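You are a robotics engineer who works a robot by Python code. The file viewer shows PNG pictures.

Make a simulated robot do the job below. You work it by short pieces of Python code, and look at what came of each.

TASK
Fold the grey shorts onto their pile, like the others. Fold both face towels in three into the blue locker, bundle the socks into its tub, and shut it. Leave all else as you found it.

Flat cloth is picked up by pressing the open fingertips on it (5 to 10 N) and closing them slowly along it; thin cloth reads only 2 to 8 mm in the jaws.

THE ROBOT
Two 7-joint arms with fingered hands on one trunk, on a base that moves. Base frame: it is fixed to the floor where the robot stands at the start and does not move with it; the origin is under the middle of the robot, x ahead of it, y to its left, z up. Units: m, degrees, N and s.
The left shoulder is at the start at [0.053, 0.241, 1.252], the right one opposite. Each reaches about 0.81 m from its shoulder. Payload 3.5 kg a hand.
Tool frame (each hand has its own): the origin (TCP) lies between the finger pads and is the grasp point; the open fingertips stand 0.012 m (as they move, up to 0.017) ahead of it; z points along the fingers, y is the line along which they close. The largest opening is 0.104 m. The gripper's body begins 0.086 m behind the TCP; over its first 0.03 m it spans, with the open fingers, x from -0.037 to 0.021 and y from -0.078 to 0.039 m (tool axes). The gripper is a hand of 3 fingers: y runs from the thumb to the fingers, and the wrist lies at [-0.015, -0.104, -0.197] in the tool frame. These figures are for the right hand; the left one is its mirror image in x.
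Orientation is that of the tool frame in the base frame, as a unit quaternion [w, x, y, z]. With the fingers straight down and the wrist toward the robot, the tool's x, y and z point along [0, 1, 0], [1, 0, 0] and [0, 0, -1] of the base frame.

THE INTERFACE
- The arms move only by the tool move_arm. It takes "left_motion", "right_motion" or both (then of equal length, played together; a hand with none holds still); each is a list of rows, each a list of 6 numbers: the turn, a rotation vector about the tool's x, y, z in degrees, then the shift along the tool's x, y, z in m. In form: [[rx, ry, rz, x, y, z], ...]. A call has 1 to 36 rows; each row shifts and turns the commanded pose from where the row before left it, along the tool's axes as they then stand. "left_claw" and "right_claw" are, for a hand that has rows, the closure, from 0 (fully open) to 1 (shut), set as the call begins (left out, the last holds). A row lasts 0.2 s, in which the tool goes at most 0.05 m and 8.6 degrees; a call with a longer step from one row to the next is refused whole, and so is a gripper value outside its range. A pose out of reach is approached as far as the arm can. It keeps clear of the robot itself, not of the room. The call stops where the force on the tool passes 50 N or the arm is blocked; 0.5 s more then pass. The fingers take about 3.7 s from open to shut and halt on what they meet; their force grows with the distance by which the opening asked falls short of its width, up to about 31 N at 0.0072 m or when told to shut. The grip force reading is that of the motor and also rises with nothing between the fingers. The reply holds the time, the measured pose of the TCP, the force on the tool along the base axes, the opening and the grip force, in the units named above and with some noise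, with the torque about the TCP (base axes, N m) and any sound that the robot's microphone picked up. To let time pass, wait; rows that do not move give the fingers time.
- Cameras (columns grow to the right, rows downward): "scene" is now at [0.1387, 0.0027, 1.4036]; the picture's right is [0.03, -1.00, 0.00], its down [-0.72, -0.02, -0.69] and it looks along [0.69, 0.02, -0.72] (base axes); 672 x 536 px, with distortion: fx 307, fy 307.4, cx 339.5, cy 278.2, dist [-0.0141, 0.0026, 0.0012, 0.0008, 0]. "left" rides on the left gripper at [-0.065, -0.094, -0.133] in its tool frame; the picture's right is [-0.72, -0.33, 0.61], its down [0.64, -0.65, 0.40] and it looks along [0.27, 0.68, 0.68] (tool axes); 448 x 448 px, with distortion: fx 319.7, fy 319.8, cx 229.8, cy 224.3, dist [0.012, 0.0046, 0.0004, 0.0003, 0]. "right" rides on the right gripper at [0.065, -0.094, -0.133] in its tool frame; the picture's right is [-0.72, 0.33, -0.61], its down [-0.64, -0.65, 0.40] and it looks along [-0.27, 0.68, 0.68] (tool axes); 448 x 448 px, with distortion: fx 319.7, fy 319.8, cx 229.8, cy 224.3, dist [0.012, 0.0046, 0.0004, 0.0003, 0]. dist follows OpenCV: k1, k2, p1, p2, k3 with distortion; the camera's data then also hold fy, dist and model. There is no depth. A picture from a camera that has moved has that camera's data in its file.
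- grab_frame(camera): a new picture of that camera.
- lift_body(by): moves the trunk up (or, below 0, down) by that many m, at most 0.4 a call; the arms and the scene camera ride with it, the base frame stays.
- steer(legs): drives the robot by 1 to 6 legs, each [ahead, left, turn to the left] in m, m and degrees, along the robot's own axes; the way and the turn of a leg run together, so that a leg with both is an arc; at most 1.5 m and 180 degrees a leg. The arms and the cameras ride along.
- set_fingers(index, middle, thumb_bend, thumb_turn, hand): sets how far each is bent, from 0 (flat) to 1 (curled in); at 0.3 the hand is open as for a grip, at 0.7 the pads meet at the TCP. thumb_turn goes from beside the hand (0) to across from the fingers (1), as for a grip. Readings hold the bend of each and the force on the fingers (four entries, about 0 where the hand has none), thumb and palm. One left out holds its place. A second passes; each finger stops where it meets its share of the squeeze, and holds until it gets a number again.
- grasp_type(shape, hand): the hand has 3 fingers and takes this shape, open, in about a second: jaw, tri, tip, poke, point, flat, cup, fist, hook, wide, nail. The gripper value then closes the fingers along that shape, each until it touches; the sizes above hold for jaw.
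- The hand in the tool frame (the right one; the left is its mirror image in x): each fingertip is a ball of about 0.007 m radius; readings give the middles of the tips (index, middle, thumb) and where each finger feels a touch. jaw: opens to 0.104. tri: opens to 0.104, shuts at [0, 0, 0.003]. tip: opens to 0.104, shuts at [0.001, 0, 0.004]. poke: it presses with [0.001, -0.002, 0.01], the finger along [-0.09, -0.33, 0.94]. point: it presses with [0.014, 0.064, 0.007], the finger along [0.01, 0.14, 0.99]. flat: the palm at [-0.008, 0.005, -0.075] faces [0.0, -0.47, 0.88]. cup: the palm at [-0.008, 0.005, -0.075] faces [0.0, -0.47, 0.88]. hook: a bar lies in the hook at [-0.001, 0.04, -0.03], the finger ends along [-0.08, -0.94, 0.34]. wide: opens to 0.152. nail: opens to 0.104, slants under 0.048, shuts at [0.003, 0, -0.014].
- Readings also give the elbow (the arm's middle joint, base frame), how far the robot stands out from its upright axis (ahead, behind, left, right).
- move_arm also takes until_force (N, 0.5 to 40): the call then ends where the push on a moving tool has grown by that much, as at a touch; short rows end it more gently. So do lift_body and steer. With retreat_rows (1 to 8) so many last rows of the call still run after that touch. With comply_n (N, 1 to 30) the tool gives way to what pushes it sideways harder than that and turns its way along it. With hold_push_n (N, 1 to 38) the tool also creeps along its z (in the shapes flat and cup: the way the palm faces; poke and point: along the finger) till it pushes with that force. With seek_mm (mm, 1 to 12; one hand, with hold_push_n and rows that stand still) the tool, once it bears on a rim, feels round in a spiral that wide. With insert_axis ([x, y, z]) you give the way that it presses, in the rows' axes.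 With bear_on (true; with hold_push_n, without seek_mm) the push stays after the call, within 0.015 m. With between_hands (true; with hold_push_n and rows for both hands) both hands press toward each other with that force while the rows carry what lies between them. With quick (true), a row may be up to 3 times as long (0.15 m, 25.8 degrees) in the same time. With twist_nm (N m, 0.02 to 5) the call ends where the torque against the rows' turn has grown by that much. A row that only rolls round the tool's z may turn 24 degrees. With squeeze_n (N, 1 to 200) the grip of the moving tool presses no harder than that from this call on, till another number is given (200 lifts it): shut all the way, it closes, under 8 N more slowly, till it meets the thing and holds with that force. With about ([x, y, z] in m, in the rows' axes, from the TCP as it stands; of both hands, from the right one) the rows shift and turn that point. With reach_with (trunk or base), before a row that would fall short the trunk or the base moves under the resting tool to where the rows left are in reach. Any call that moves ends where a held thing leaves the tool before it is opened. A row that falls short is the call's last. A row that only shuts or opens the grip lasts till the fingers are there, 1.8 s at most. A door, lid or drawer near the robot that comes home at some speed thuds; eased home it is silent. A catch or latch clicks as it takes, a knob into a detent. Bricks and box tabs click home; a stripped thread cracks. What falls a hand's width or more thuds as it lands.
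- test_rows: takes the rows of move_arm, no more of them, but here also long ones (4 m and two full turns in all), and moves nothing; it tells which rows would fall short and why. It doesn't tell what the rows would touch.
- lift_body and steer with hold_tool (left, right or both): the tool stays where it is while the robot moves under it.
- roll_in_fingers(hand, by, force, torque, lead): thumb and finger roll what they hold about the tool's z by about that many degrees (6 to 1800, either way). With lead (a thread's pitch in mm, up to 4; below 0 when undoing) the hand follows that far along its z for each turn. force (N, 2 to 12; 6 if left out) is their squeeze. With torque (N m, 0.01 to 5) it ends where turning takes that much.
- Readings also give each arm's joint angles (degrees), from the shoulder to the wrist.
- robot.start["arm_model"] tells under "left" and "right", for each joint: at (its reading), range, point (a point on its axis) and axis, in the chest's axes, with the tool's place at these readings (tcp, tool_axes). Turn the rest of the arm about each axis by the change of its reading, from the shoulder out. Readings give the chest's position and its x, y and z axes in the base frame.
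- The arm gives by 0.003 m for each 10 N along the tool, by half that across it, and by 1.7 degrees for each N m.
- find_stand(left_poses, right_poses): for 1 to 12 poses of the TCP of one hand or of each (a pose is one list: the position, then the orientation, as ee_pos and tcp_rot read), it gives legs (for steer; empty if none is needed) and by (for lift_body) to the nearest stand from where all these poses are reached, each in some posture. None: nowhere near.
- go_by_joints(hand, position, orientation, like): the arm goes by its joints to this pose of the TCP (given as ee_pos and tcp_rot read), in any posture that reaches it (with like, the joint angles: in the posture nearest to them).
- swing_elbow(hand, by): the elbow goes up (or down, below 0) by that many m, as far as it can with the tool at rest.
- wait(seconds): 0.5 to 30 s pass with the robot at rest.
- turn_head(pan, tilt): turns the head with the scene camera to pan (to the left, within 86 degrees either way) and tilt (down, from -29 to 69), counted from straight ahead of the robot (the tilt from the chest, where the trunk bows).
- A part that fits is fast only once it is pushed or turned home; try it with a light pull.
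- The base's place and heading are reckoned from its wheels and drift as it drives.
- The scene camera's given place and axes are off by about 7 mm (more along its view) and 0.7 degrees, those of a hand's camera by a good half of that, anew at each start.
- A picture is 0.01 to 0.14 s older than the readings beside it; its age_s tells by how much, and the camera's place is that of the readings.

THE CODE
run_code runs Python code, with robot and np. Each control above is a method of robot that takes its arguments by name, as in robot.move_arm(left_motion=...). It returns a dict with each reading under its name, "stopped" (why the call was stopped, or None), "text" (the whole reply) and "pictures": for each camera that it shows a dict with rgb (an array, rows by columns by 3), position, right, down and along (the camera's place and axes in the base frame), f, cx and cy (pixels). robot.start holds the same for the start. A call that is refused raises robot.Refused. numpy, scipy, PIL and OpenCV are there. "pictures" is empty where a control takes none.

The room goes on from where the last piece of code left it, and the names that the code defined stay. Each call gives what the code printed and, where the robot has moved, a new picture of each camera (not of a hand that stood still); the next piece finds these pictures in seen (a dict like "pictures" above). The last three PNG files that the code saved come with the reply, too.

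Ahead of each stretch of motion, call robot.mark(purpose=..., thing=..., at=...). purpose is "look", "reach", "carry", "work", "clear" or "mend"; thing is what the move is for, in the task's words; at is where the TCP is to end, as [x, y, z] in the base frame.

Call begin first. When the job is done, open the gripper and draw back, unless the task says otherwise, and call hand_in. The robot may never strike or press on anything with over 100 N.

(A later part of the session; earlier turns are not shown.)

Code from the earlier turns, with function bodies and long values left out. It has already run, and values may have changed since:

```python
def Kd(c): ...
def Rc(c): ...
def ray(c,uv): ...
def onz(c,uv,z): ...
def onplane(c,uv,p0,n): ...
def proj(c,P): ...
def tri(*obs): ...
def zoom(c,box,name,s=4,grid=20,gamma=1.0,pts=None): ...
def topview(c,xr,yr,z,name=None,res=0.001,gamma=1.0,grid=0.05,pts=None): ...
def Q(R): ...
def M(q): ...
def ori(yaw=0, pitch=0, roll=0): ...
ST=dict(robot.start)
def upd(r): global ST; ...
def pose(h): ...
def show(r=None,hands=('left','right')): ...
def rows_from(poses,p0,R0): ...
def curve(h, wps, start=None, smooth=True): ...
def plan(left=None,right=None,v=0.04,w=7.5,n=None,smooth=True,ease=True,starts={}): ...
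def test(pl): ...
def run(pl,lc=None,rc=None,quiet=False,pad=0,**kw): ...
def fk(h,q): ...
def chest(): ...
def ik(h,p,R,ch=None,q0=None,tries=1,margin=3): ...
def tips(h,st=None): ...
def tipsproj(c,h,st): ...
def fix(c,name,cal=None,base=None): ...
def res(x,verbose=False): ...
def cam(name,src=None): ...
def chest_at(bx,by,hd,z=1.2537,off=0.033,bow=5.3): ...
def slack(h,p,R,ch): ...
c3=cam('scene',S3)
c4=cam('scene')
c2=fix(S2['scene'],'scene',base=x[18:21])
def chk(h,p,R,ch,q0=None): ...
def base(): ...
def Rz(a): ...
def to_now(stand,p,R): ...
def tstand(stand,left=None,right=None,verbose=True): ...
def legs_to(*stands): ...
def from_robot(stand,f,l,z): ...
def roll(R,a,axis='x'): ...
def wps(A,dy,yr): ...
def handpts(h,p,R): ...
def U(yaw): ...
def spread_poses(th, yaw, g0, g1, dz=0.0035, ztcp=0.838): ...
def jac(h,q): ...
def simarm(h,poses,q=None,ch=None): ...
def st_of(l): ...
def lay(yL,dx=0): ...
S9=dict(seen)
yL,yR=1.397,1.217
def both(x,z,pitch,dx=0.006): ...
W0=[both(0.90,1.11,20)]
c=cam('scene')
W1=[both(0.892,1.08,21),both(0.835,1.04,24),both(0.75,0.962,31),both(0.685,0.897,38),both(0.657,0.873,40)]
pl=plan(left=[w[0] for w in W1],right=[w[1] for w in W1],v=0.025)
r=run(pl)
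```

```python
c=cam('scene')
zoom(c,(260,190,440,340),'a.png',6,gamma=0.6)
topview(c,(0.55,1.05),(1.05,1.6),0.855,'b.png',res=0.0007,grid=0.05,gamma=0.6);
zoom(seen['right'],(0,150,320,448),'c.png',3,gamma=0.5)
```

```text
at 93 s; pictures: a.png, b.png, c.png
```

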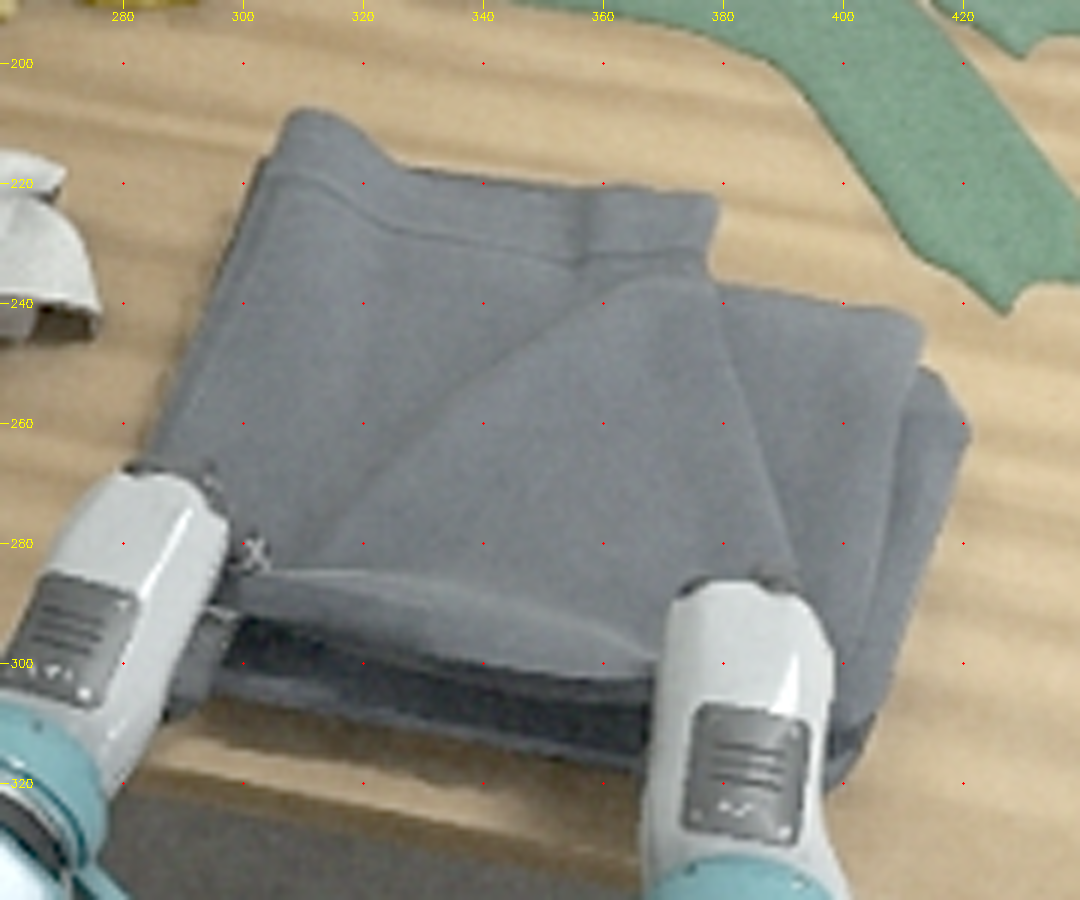

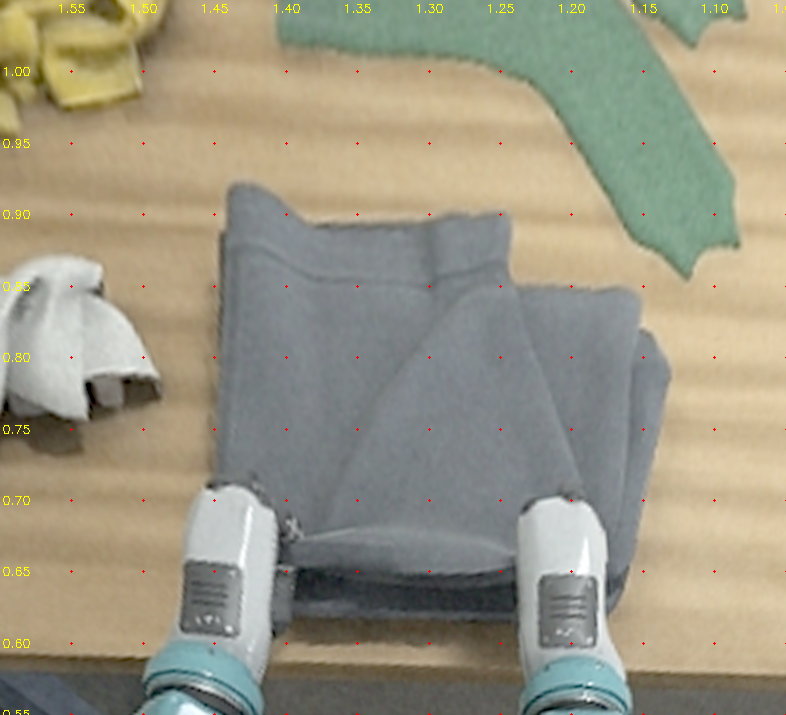

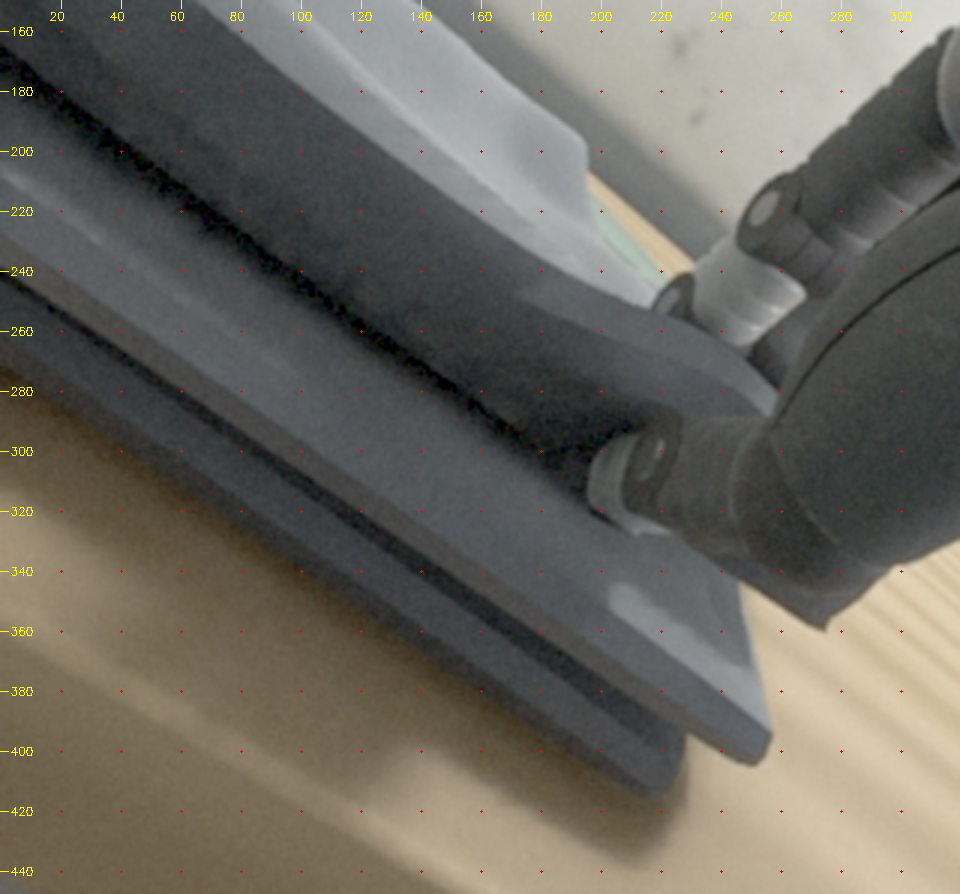

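```python
pL,RL=pose('left'); pR,RR=pose('right')
robot.mark(purpose='clear', thing='grey shorts', at=[0.58,1.397,0.93])
d0=np.array([-0.008,0,0.005])
pl=plan(left=[(pL+d0,RL)],right=[(pR+d0,RR)],n=2,ease=False); r=run(pl,quiet=True)
pL,RL=pose('left'); pR,RR=pose('right')
pl=plan(left=[(pL+RL@[0,0.017,0],RL)],right=[(pR+RR@[0,0.017,0],RR)],n=7,ease=False); r=run(pl,lc=0.66,rc=0.66)
pL,RL=pose('left'); pR,RR=pose('right')
d1=np.array([-0.055,0,0.006]); d2=np.array([-0.075,0,0.07])
pl=plan(left=[(pL+d1,RL),(pL+d2,ori(-5,25))],right=[(pR+d1,RR),(pR+d2,ori(-1,25))],v=0.02)
r=test(pl)
if 'every row' in r['text']: r=run(pl)
```

```text
t 95.6 stopped: None | base [0.1875, 1.2257, 3.1] chest [0.2112, 1.2267, 1.2998] 
  left [0.6646, 1.3954, 0.8894] [0.253, 0.692, 0.636, 0.229] F [-1.5, 0.6, -0.8] gap 0.0378 grip 0.1 ff [0.1, 0.0, 0.1, 0.0, 0.0, 0.0] q [-5.2, 11.8, -20.7, 102.9, -38.7, -19.6, 48.3] elb [0.196, 1.518, 1.001]
  right [0.6593, 1.2168, 0.8883] [0.244, 0.669, 0.659, 0.242] F [1.2, -0.2, 0.5] gap 0.0375 grip 0.1 ff [0.0, 0.1, 0.0, 0.1, 0.0, 0.1] q [21.0, 13.2, -68.6, 92.1, -56.7, -69.9, 89.2] elb [0.345, 0.95, 1.015]
  extra {"left joints allow a turn about the tool's z of": [120.0, -10.0], "right joints allow a turn about the tool's z of": [40.0, -130.0]}
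8 rows: every row is in reach
left fingertips at the last pose, as now bent (base frame): [[0.613, 1.387, 0.967], [0.615, 1.404, 0.966], [0.567, 1.397, 0.946]]
right fingertips at the last pose, as now bent (base frame): [[0.608, 1.223, 0.965], [0.609, 1.206, 0.966], [0.561, 1.218, 0.944]]
t 97.6 stopped: None | base [0.1875, 1.2257, 3.1] chest [0.2111, 1.2268, 1.3003] 
  left [0.589, 1.3953, 0.9593] [0.157, 0.72, 0.66, 0.149] F [-0.3, 0.7, -0.7] gap 0.0375 grip 0.1 ff [0.1, 0.0, 0.0, 0.1, 0.1, 0.0] q [-5.4, 24.8, -28.6, 132.7, -16.0, -58.4, 35.6] elb [0.193, 1.581, 1.019]
  right [0.5841, 1.2175, 0.9584] [0.155, 0.697, 0.684, 0.152] F [1.0, -0.3, 0.3] gap 0.0375 grip 0.1 ff [0.0, 0.0, 0.0, 0.0, 0.1, 0.1] q [16.7, 12.7, -64.5, 119.8, -40.1, -88.8, 63.2] elb [0.325, 0.951, 1.01]
  extra {"left joints allow a turn about the tool's z of": [310.0, -30.0], "right joints allow a turn about the tool's z of": [30.0, -320.0]}
at 98 s; pictures: scene, right, left
```

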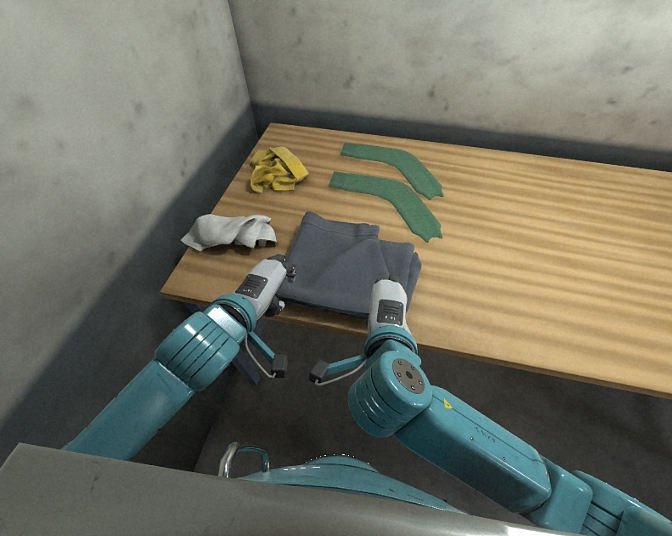

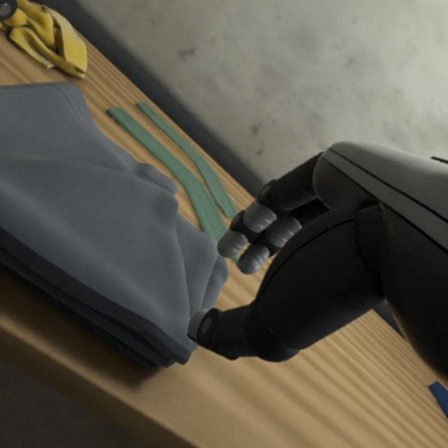

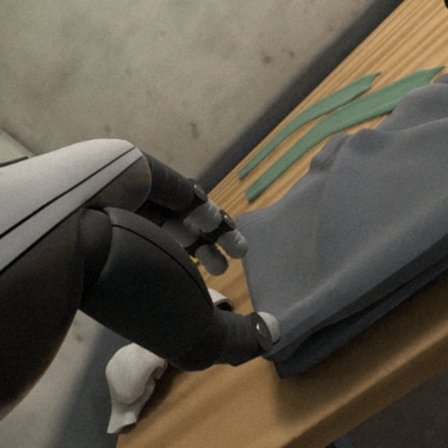

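```python
S10=dict(seen); c10=c=cam('scene')
topview(c,(0.55,1.05),(1.05,1.6),0.858,'a.png',res=0.0007,grid=0.05,gamma=0.6);
def avg_frames(name,n=6):
    fs=[robot.grab_frame(camera=name)['pictures'][name] for i in range(n)]
    d=dict(fs[-1]); d['rgb']=np.mean([f['rgb'] for f in fs],0).astype(np.uint8); return fix(d,name)
ca=avg_frames('scene',4)
zoom(ca,(170,130,330,265),'b.png',8,gamma=0.9,grid=10)
zoom(seen['left'],(90,270,250,448),'c.png',5,gamma=0.7)
```

```text
at 98 s; pictures: a.png, b.png, c.png
```

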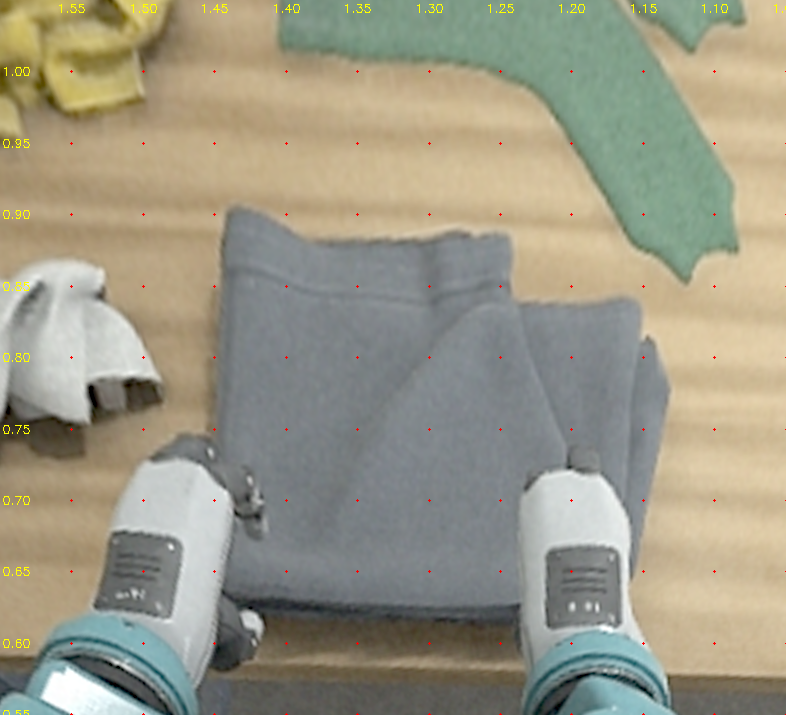

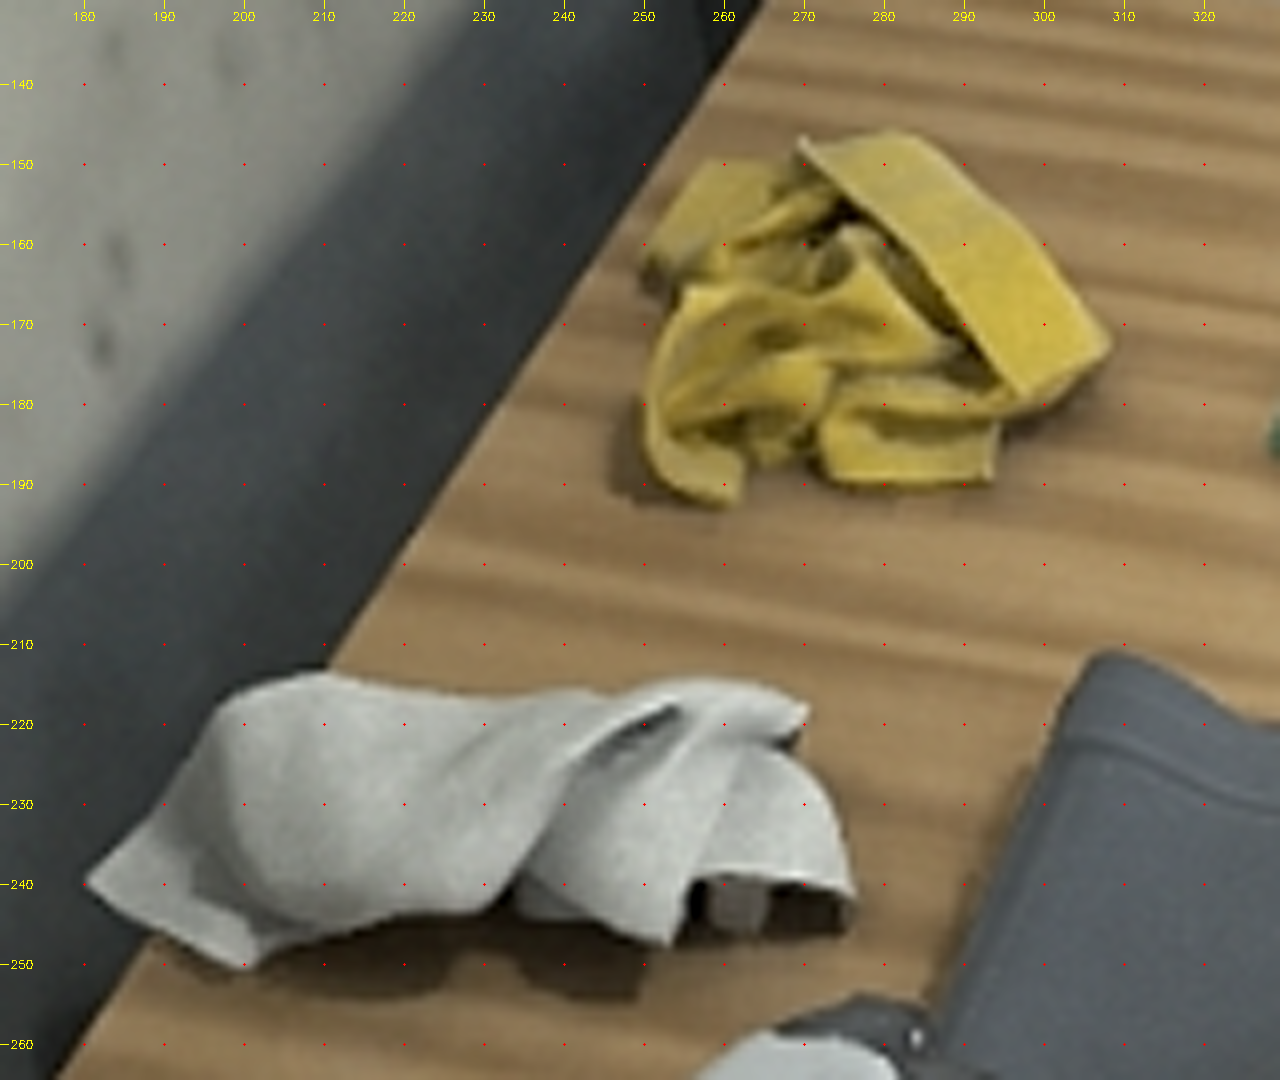

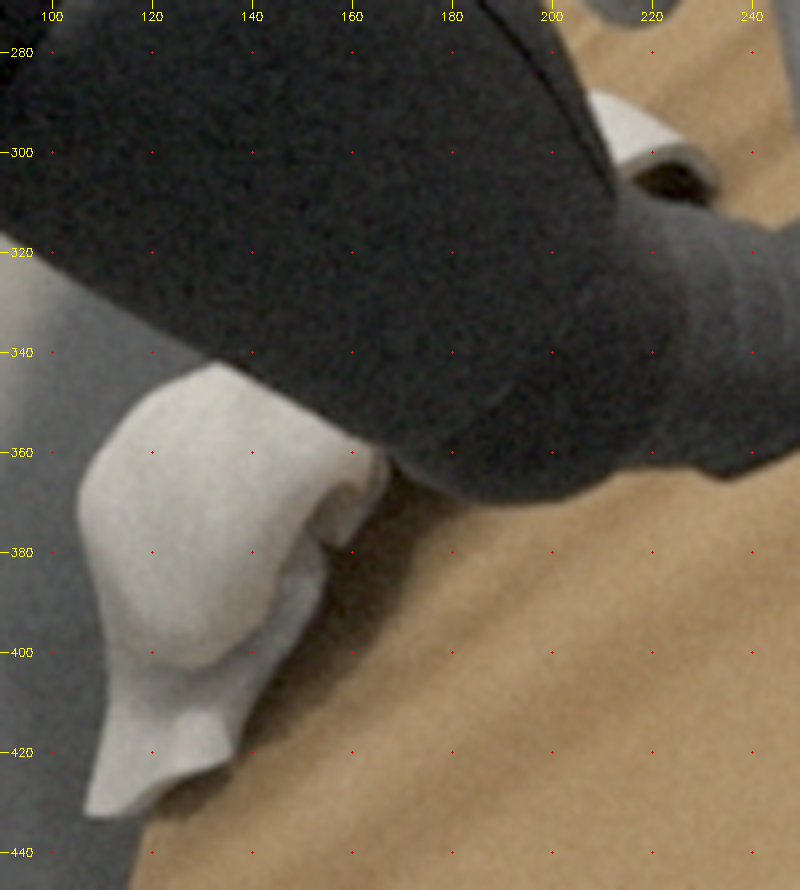

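```python
cl=cam('left',S10)
print('white left tip',tri((c10,(180.5,239.5)),(cl,(107,432))))
print('white left2',tri((c10,(200.5,250.5)),(cl,(136,420))))
print('white right',tri((c10,(276,242)),(cl,(233,307))))
off=np.array([0.003,-0.024,0])
def shifted(c,d): e=dict(c); e['position']=np.array(c['position'])+d; return e
c4s=shifted(c4,off); c3s=shifted(c3,off); c2s=shifted(c2,off)
print('white far right',tri((c10,(270.5,218)),(c4s,(97,182)),(c2s,(265,194))))
print('yellow tip',tri((c10,(269,147)),(c4s,(131.5,117))))
print('yellow nr',tri((c10,(293.5,189.5)),(c4s,(143,156.5))))
print('yellow r',tri((c10,(308,172.5)),(c4s,(168.5,141))))
print('yellow nl',tri((c10,(261,192.5)),(c4s,(107,158.5))))
zoom(cam('left',S9),(140,400,280,448),'a.png',6,gamma=0.7)
zoom(c2,(220,165,315,210),'b.png',11,gamma=1,grid=10)
zoom(cam('right',S10),(0,0,120,100),'c.png',8,gamma=0.8,grid=10)
```

```text
white left tip (array([0.7721, 1.7549, 0.8246]), [[0.1, -0.1], [-0.1, 0.3]])
white left2 (array([0.7457, 1.6841, 0.8261]), [[0.3, -0.2], [-0.3, 0.8]])
white right (array([0.8216, 1.5103, 0.81  ]), [[-0.5, 0.0], [0.7, -0.7]])
white far right (array([0.8728, 1.5381, 0.834 ]), [[-0.6, 2.9], [0.2, -0.6], [0.7, -0.9]])
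yellow tip (array([1.1493, 1.6262, 0.8674]), [[-0.3, 2.0], [0.2, -2.1]])
yellow nr (array([1.0165, 1.5129, 0.8261]), [[-0.2, 0.9], [0.2, -1.0]])
yellow r (array([1.1054, 1.4898, 0.8269]), [[-0.1, 0.5], [0.1, -0.6]])
yellow nl (array([0.9828, 1.6035, 0.8276]), [[-0.2, 1.2], [0.2, -1.3]])
at 98 s; pictures: a.png, b.png, c.png
```

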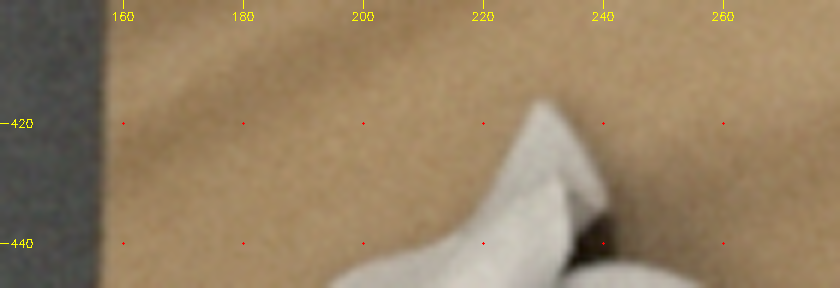

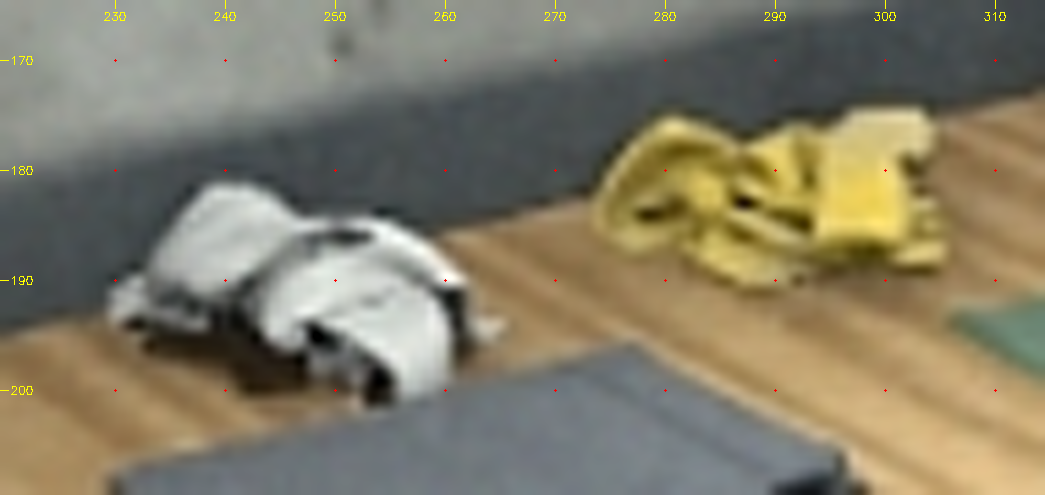

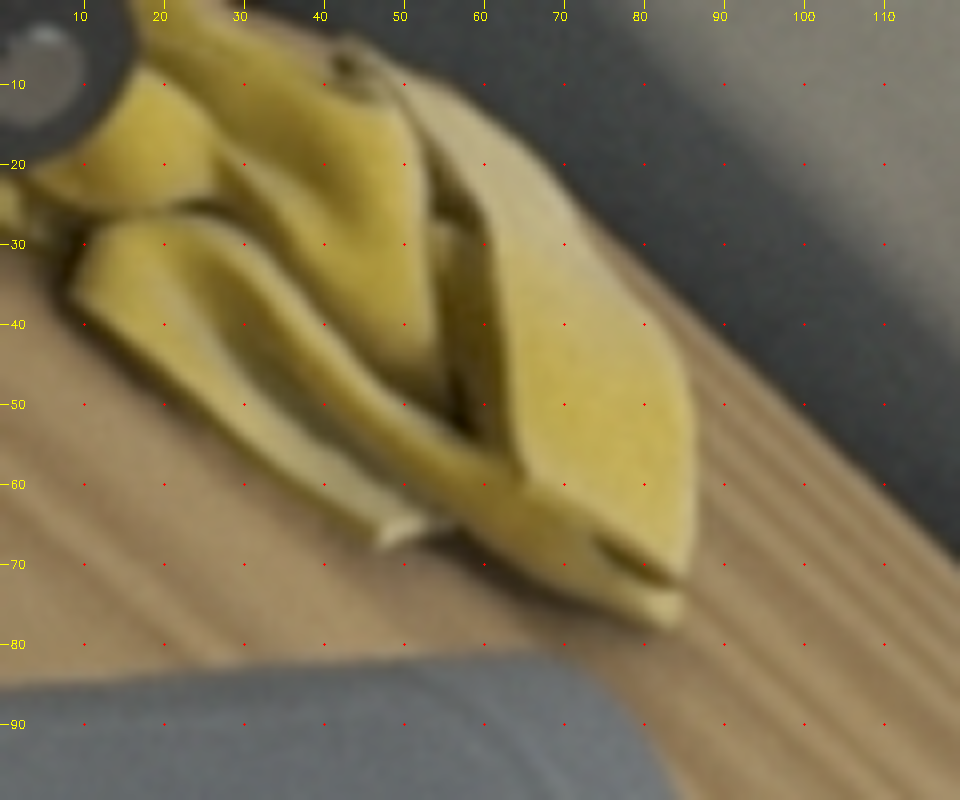

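```python
pl=plan(left=[([0.79,1.515,0.935],ori(3,5))],right=[([0.66,1.02,0.99],ori(20,20))])
r=test(pl); o=simarm('left',pl['left'][1]); print(max(P[3][1] for q,P in o))
if 'every row' in r['text']:
    robot.mark(purpose='reach', thing='white face towel', at=[0.815,1.525,0.835])
    r=run(pl,lc=0.4,rc=0.3)
    cl=avg_frames('left',3); zoom(cl,(120,150,448,448),'a.png',4,gamma=0.8)
```

```text
7 rows: every row is in reach
left fingertips at the last pose, as now bent (base frame): [[0.816, 1.509, 0.934], [0.816, 1.526, 0.933], [0.765, 1.513, 0.929]]
right fingertips at the last pose, as now bent (base frame): [[0.681, 1.033, 0.994], [0.688, 1.018, 0.995], [0.638, 1.012, 0.978]]
1.5939917147149123
t 99.5 stopped: None | base [0.1875, 1.2258, 3.1] chest [0.2112, 1.2269, 1.2999] 
  left [0.7908, 1.5137, 0.9347] [0.032, 0.69, 0.722, 0.03] F [-0.2, -0.1, -0.8] gap 0.0613 grip 0.1 ff [0.0, 0.0, 0.0, 0.1, 0.0, 0.0] q [39.1, 22.5, -25.1, 78.0, 19.8, -63.0, 19.5] elb [0.398, 1.582, 1.083]
  right [0.6604, 1.0199, 0.9905] [0.1, 0.565, 0.807, 0.142] F [0.6, 0.4, 0.9] gap 0.0711 grip 0.0 ff [0.0, 0.0, 0.0, 0.0, 0.0, 0.1] q [24.0, 62.3, -44.4, 126.7, 14.9, -46.6, 52.6] elb [0.332, 0.734, 1.157]
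  extra {"left joints allow a turn about the tool's z of": [70.0, -90.0], "right joints allow a turn about the tool's z of": [110.0, -30.0]}
at 99 s; pictures: scene, right, left, a.png
```

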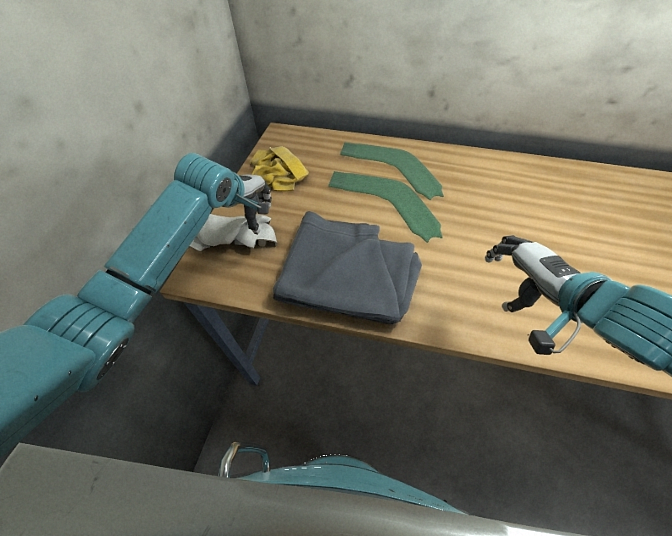

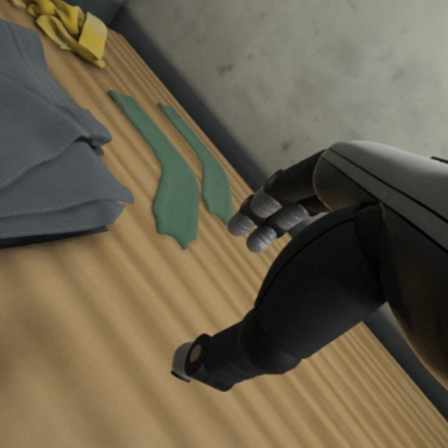

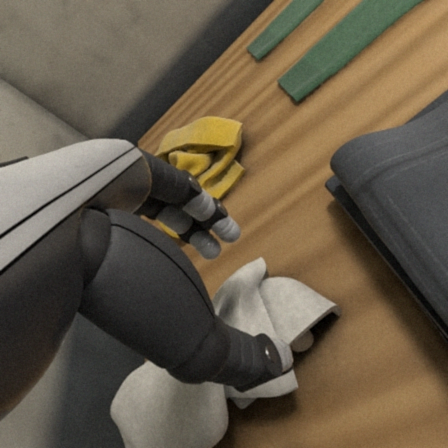

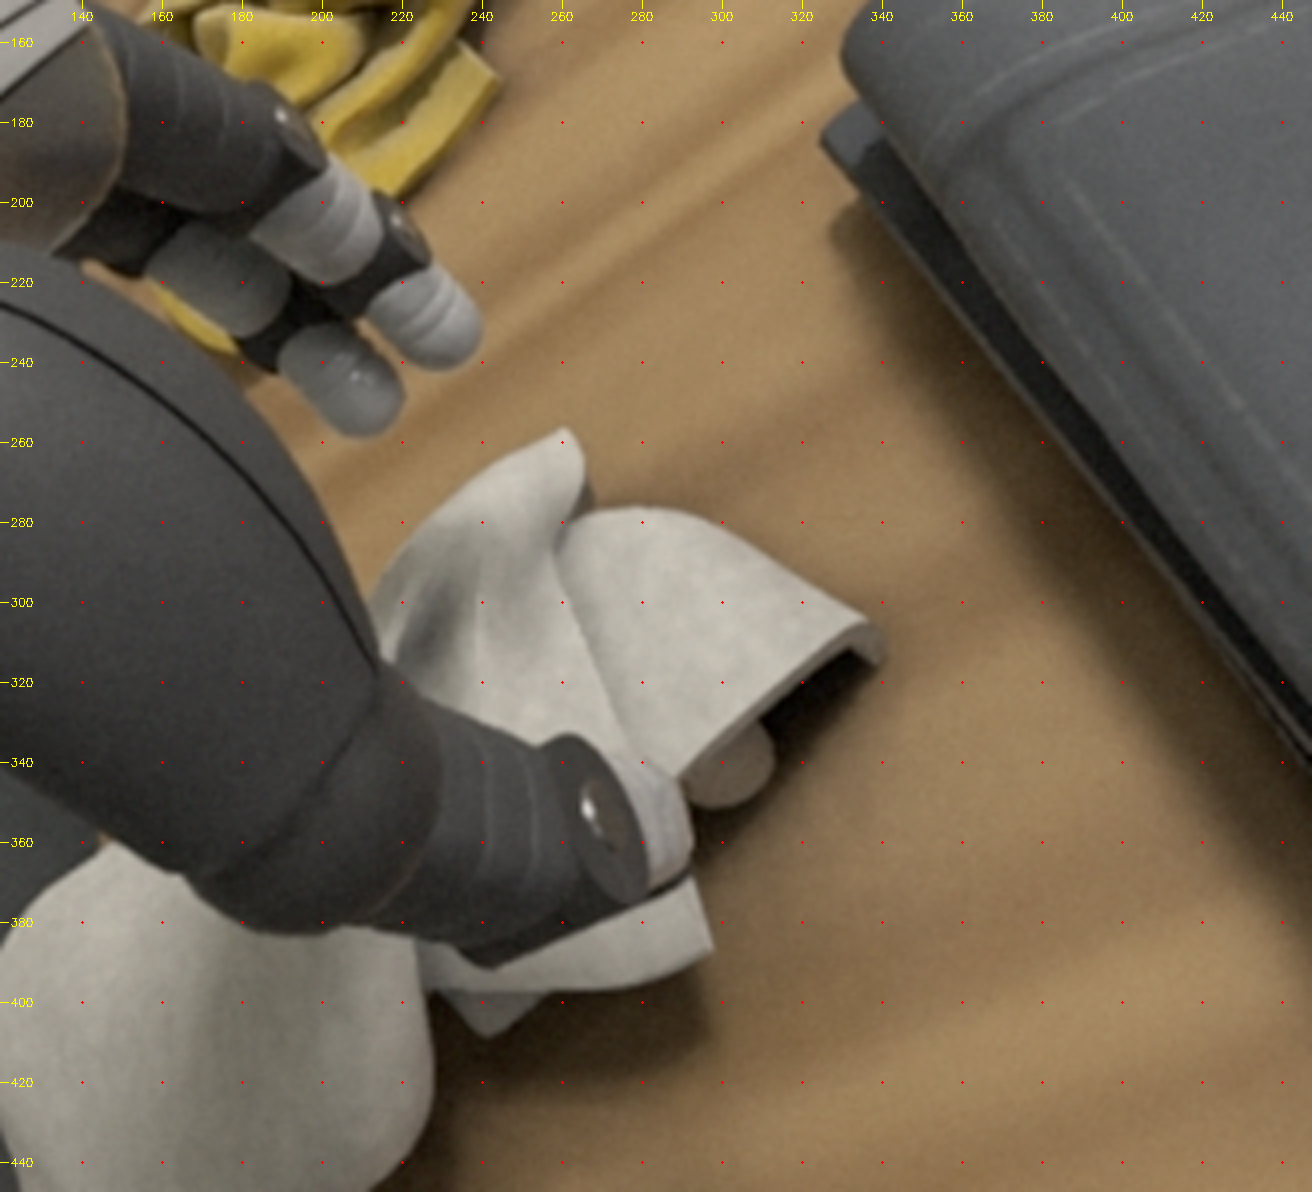

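```python
S11=dict(seen)
for n,a,b in (('corner',(253,247.7),(298,387)),('under corner',(235.5,243.5),(241,409)),('arch tip',(276.3,241.5),(339,307)),('far tip',(270.5,217.7),(260.5,256.5)),('edge join',(257,238.5),(289,344)),('blob',(261.5,246),(303,351)),('yellow nr',(293.5,189.5),(244,169))):
    print(n,tri((c10,a),(cl,b)))
```

```text
corner (array([0.7627, 1.5443, 0.847 ]), [[-0.2, -0.1], [0.7, -0.4]])
under corner (array([0.7693, 1.5936, 0.8455]), [[-0.2, -0.1], [0.8, -0.1]])
arch tip (array([0.7958, 1.4946, 0.8434]), [[-0.2, 0.1], [0.3, -0.7]])
far tip (array([0.8655, 1.5298, 0.8544]), [[0.1, -0.1], [-0.0, 0.4]])
edge join (array([0.7853, 1.5368, 0.8573]), [[0.8, 0.1], [-2.3, 1.7]])
blob (array([0.7927, 1.5397, 0.8206]), [[-0.8, -0.1], [2.1, -1.7]])
yellow nr (array([1.0229, 1.5146, 0.825 ]), [[-0.1, -0.2], [0.5, 0.1]])
at 99 s; pictures: none, as the robot has not moved
```

```python
g=np.array([0.774,1.559,0.851]); Rg=ori(22,22)
pl=plan(left=[(g+[-0.012,-0.006,0.05],Rg),(g,Rg)],v=0.025)
r=test(pl)
if 'every row' in r['text']:
    robot.mark(purpose='reach', thing='white face towel', at=g.tolist())
    r=run(pl,lc=0.42)
    cl=cam('left',r['pictures']); zoom(cl,(120,150,448,448),'a.png',3,gamma=0.8)
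```

```text
7 rows: every row is in reach
left fingertips at the last pose, as now bent (base frame): [[0.81, 1.567, 0.862], [0.804, 1.583, 0.862], [0.741, 1.546, 0.834]]
t 101.4 stopped: None | base [0.1875, 1.2257, 3.1] chest [0.2109, 1.2267, 1.3] 
  left [0.7737, 1.5593, 0.8518] [0.107, 0.547, 0.815, 0.159] F [-0.8, 0.2, 2.3] gap 0.0602 grip 0.0 ff [0.1, 0.0, 0.0, 0.0, 0.0, 0.1] q [22.5, 15.5, -18.4, 74.3, -22.7, -42.1, 52.1] elb [0.335, 1.546, 1.03]
  extra {"left joints allow a turn about the tool's z of": [50.0, -90.0]}
at 101 s; pictures: scene, left, a.png
```

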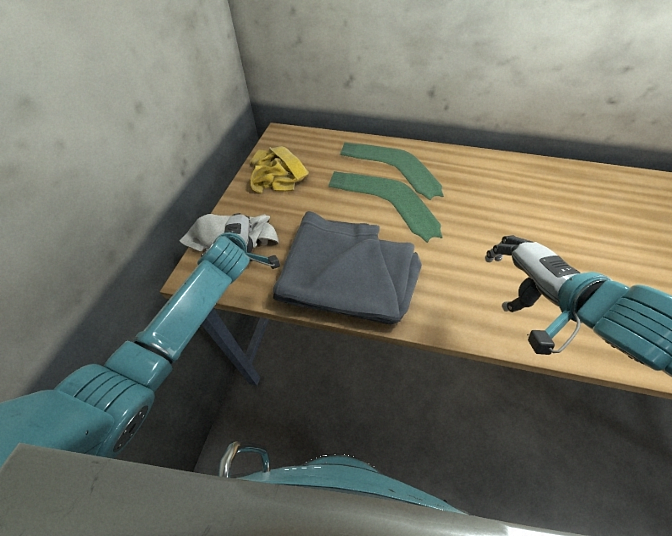

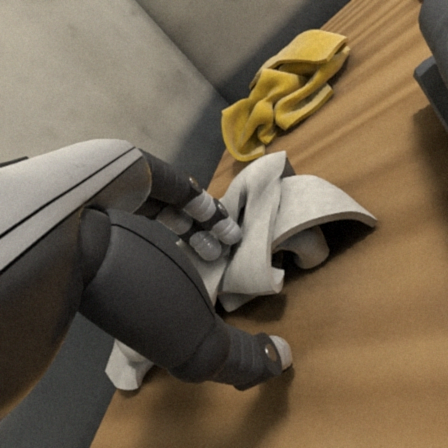

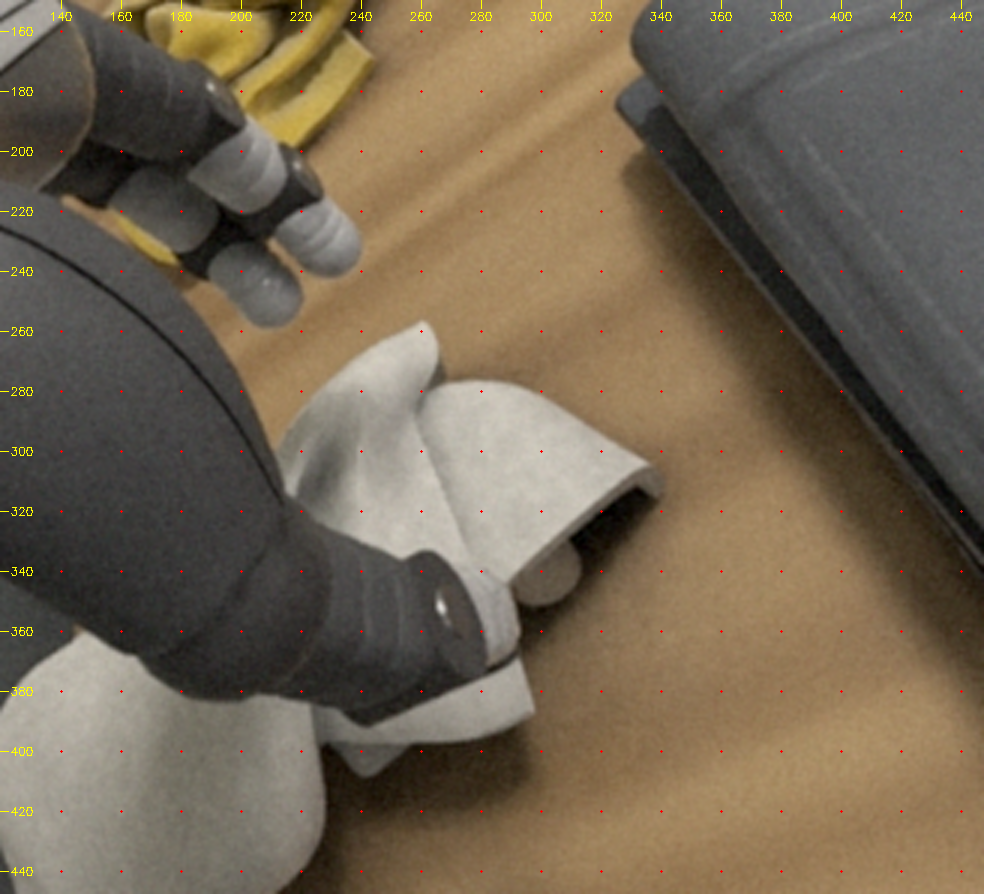

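```python
def grab(name): return fix(robot.grab_frame(camera=name)['pictures'][name],name)
p,R=pose('left')
r=run(plan(left=[(p+[0.004,-0.001,0.001],R)],n=11,ease=False),lc=1.0); print(ST['left_fingertips'])
zoom(grab('left'),(120,150,448,448),'a.png',3,gamma=0.8)
robot.mark(purpose='carry', thing='white face towel', at=[0.77,1.55,0.96])
r=run(plan(left=[(p+[0,-0.005,0.11],ori(15,22))],v=0.025))
```

```text
t 106.0 stopped: None | base [0.1875, 1.2257, 3.1] chest [0.2112, 1.2268, 1.2999] 
  left [0.7776, 1.5592, 0.8521] [0.106, 0.548, 0.815, 0.158] F [-1.0, 0.4, 0.0] gap 0.0 grip 31.1 ff [0.0, 0.0, 0.1, 0.1, 0.1, 0.1] q [23.3, 15.3, -18.5, 73.4, -22.4, -42.0, 51.9] elb [0.339, 1.545, 1.031]
  extra {"left joints allow a turn about the tool's z of": [50.0, -80.0]}
[[-0.0062, -0.0006, 0.0036], [0.0127, -0.0001, 0.0041], [0.0022, 0.0007, 0.0022]]
t 107.7 stopped: None | base [0.1875, 1.2258, 3.1] chest [0.2113, 1.2268, 1.3] 
  left [0.7731, 1.5532, 0.9625] [0.117, 0.599, 0.778, 0.153] F [-0.4, -0.1, -0.5] gap 0.0 grip 3.5 ff [0.0, 0.1, 0.0, 0.0, 0.0, 0.0] q [25.2, 25.2, -19.9, 95.0, -2.8, -56.8, 38.4] elb [0.339, 1.594, 1.051]
  extra {"left joints allow a turn about the tool's z of": [140.0, -140.0]}
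at 108 s; pictures: scene, left, a.png
```

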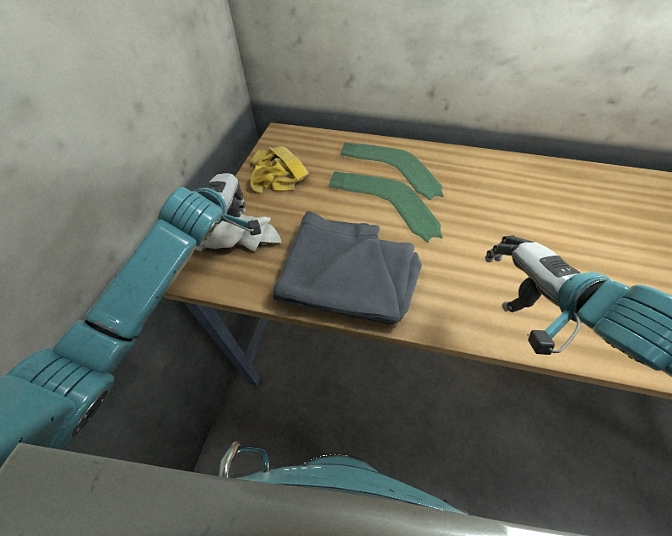

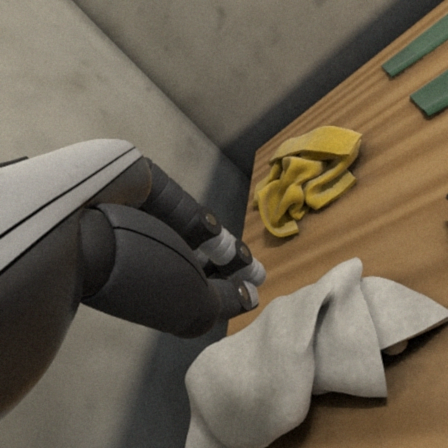

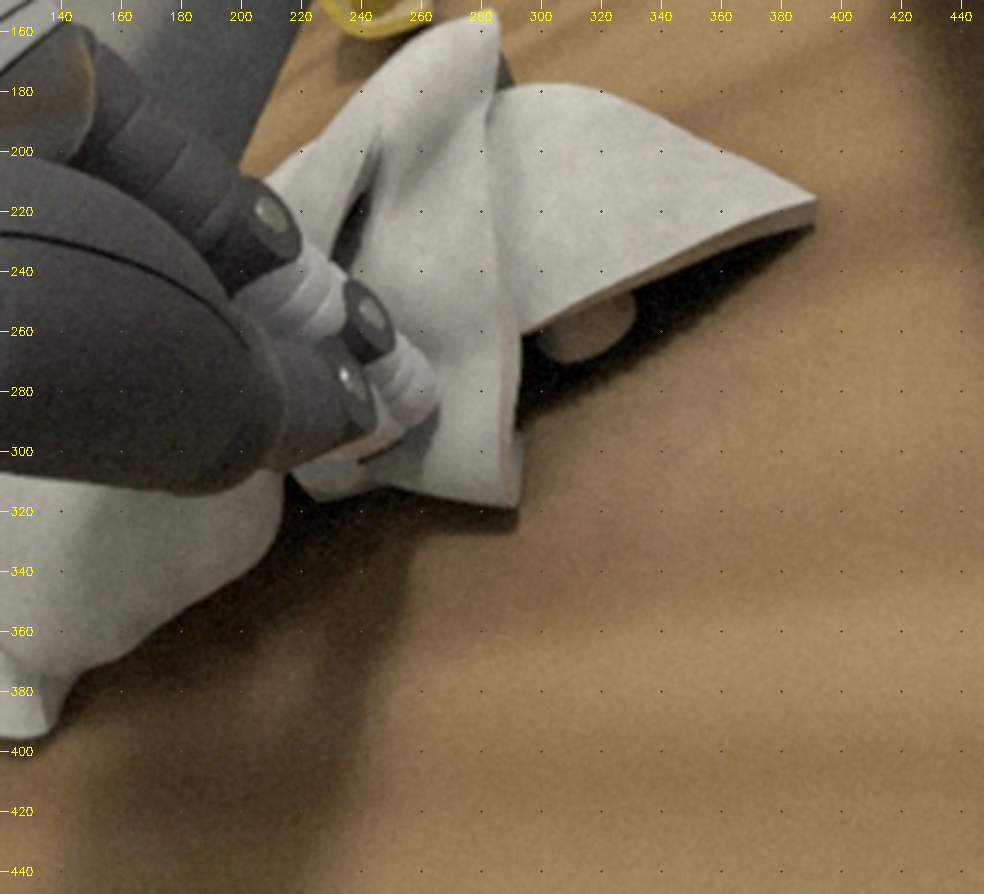

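```python
c=avg_frames('scene',3); cl=cam('left')
zoom(c,(170,190,310,270),'a.png',8,gamma=0.9,grid=10)
zoom(cl,(180,240,448,448),'b.png',4,gamma=0.8)
```

```text
at 108 s; pictures: a.png, b.png
```

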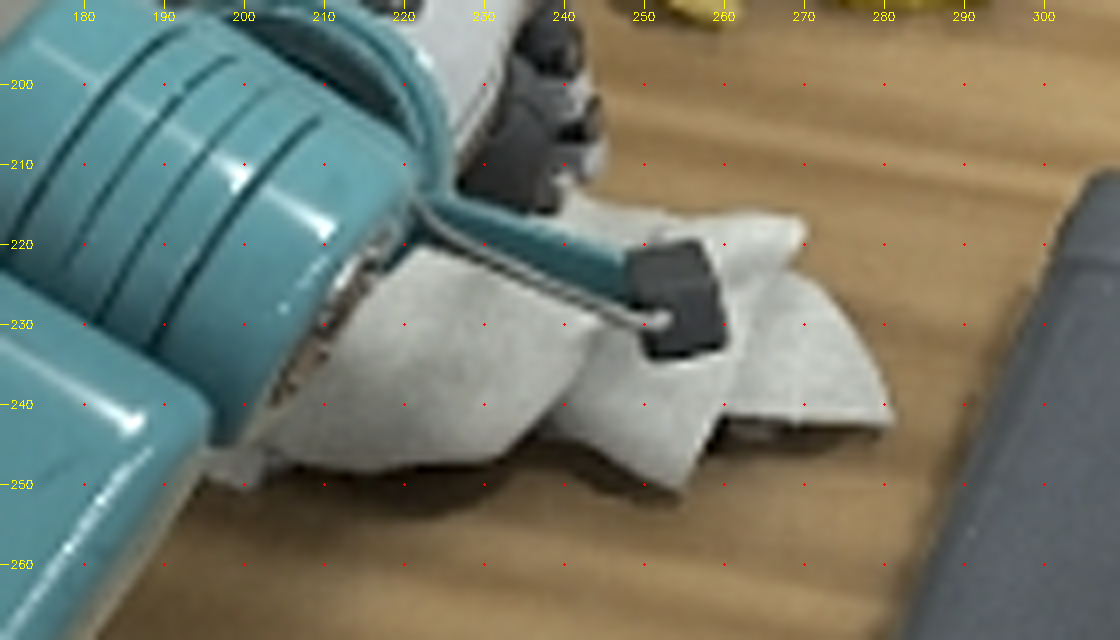

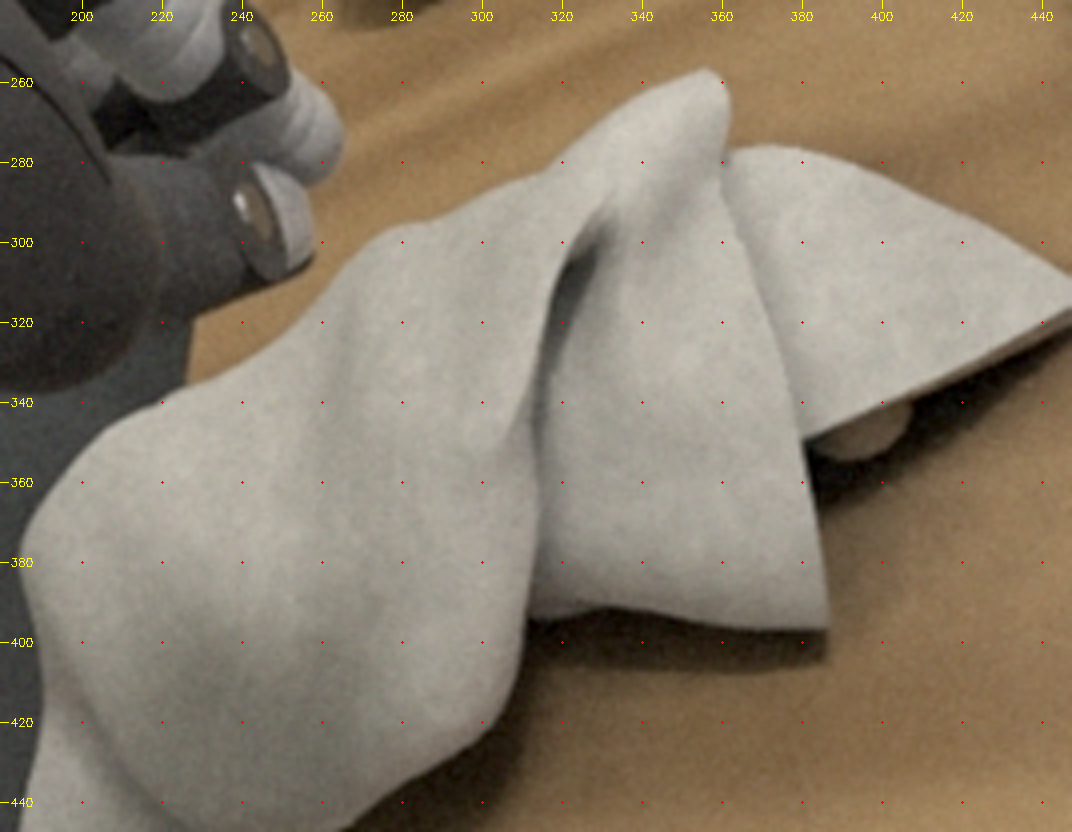

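```python
for n,a,b in (('tip',(281.3,242.3),(452,311)),('far',(269.5,224.5),(368,276.5)),('join',(259.5,241.5),(380.5,350)),('fold',(254.5,251),(386.5,397))):
    print(n,tri((c,a),(cl,b)))
print(onz(c,(276,232),0.838), onz(c,(279.5,243.8),0.82))
```

```text
tip (array([0.8139, 1.4893, 0.8219]), [[0.1, -0.1], [0.1, 0.5]])
far (array([0.844 , 1.5263, 0.8517]), [[-0.0, -0.3], [0.7, 0.9]])
join (array([0.7919, 1.538 , 0.8391]), [[0.2, -0.1], [-0.4, 0.6]])
fold (array([0.768 , 1.5465, 0.8271]), [[-0.1, 0.0], [0.4, -0.2]])
[0.8323 1.5071 0.838 ] [0.8091 1.4933 0.82  ]
at 108 s; pictures: none, as the robot has not moved
```

```python
g=np.array([0.820,1.510,0.842]); Rg=ori(5,2)
pl=plan(left=[(g+[-0.008,0.004,0.06],ori(7,7)),(g,Rg)],v=0.022,n=10)
r=test(pl)
if 'every row' in r['text']:
    robot.mark(purpose='mend', thing='white face towel', at=g.tolist())
    r=run(pl,lc=0.48)
    r=upd(robot.move_arm(left_motion=[[0,0,0,0,0,0.004]]+[[0]*6]*3,hold_push_n=5)); show(r,('left',))
    zoom(grab('left'),(120,150,448,448),'a.png',3,gamma=0.8)
    r=upd(robot.move_arm(left_motion=[[0]*6]*10,left_claw=1,hold_push_n=5)); show(r,('left',)); print(ST['left_fingertips'])
```

```text
10 rows: every row is in reach
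left fingertips at the last pose, as now bent (base frame): [[0.824, 1.502, 0.837], [0.823, 1.522, 0.838], [0.815, 1.512, 0.839]]
t 110.2 stopped: None | base [0.1875, 1.2258, 3.1] chest [0.2112, 1.2268, 1.3] 
  left [0.8199, 1.5103, 0.8412] [0.011, 0.674, 0.739, 0.01] F [-0.4, 0.4, -0.8] gap 0.0535 grip 0.0 ff [0.1, 0.1, 0.1, 0.0, 0.0, 0.0] q [46.8, 12.8, -28.1, 44.5, 17.6, -44.4, 16.8] elb [0.437, 1.533, 1.099]
  extra {"left joints allow a turn about the tool's z of": [20.0, -40.0]}
t 111.1 stopped: None | base [0.1875, 1.2258, 3.1] chest [0.2105, 1.2266, 1.3001] 
  left [0.8211, 1.5098, 0.8334] [0.011, 0.674, 0.739, 0.01] F [-0.5, 0.7, 6.4] gap 0.0538 grip 0.2 ff [0.1, 0.0, 0.0, 0.1, 6.5, 0.0] q [47.8, 11.7, -28.1, 40.6, 17.8, -41.8, 15.9] elb [0.441, 1.528, 1.102]
  extra {'left_mean force': [-0.32, 0.51, 1.78], 'left_touch': [None, None, [-0.0027, -0.0403, 0.0114]], 'right_mean force': [0.5, -0.05, 0.69], "left joints allow a turn about the tool's z of": [20.0, -40.0]}
t 115.9 stopped: None | base [0.1875, 1.2257, 3.1] chest [0.2106, 1.2265, 1.3] 
  left [0.8211, 1.5097, 0.834] [0.012, 0.674, 0.739, 0.01] F [-1.3, 0.1, 5.5] gap 0.0 grip 31.1 ff [0.0, 0.1, 0.0, 0.0, 6.5, 0.0] q [47.6, 11.8, -28.0, 41.0, 17.8, -41.9, 16.0] elb [0.44, 1.528, 1.102]
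  extra {'left_mean force': [-1.2, 0.11, 4.48], 'left_touch': [None, None, [-0.0028, -0.0171, 0.0126]], 'right_mean force': [0.47, -0.12, 0.69], "left joints allow a turn about the tool's z of": [20.0, -40.0]}
[[-0.0062, 0.0011, 0.0045], [0.0107, -0.0035, 0.0033], [0.0004, -0.0123, 0.0035]]
at 116 s; pictures: scene, left, a.png
```

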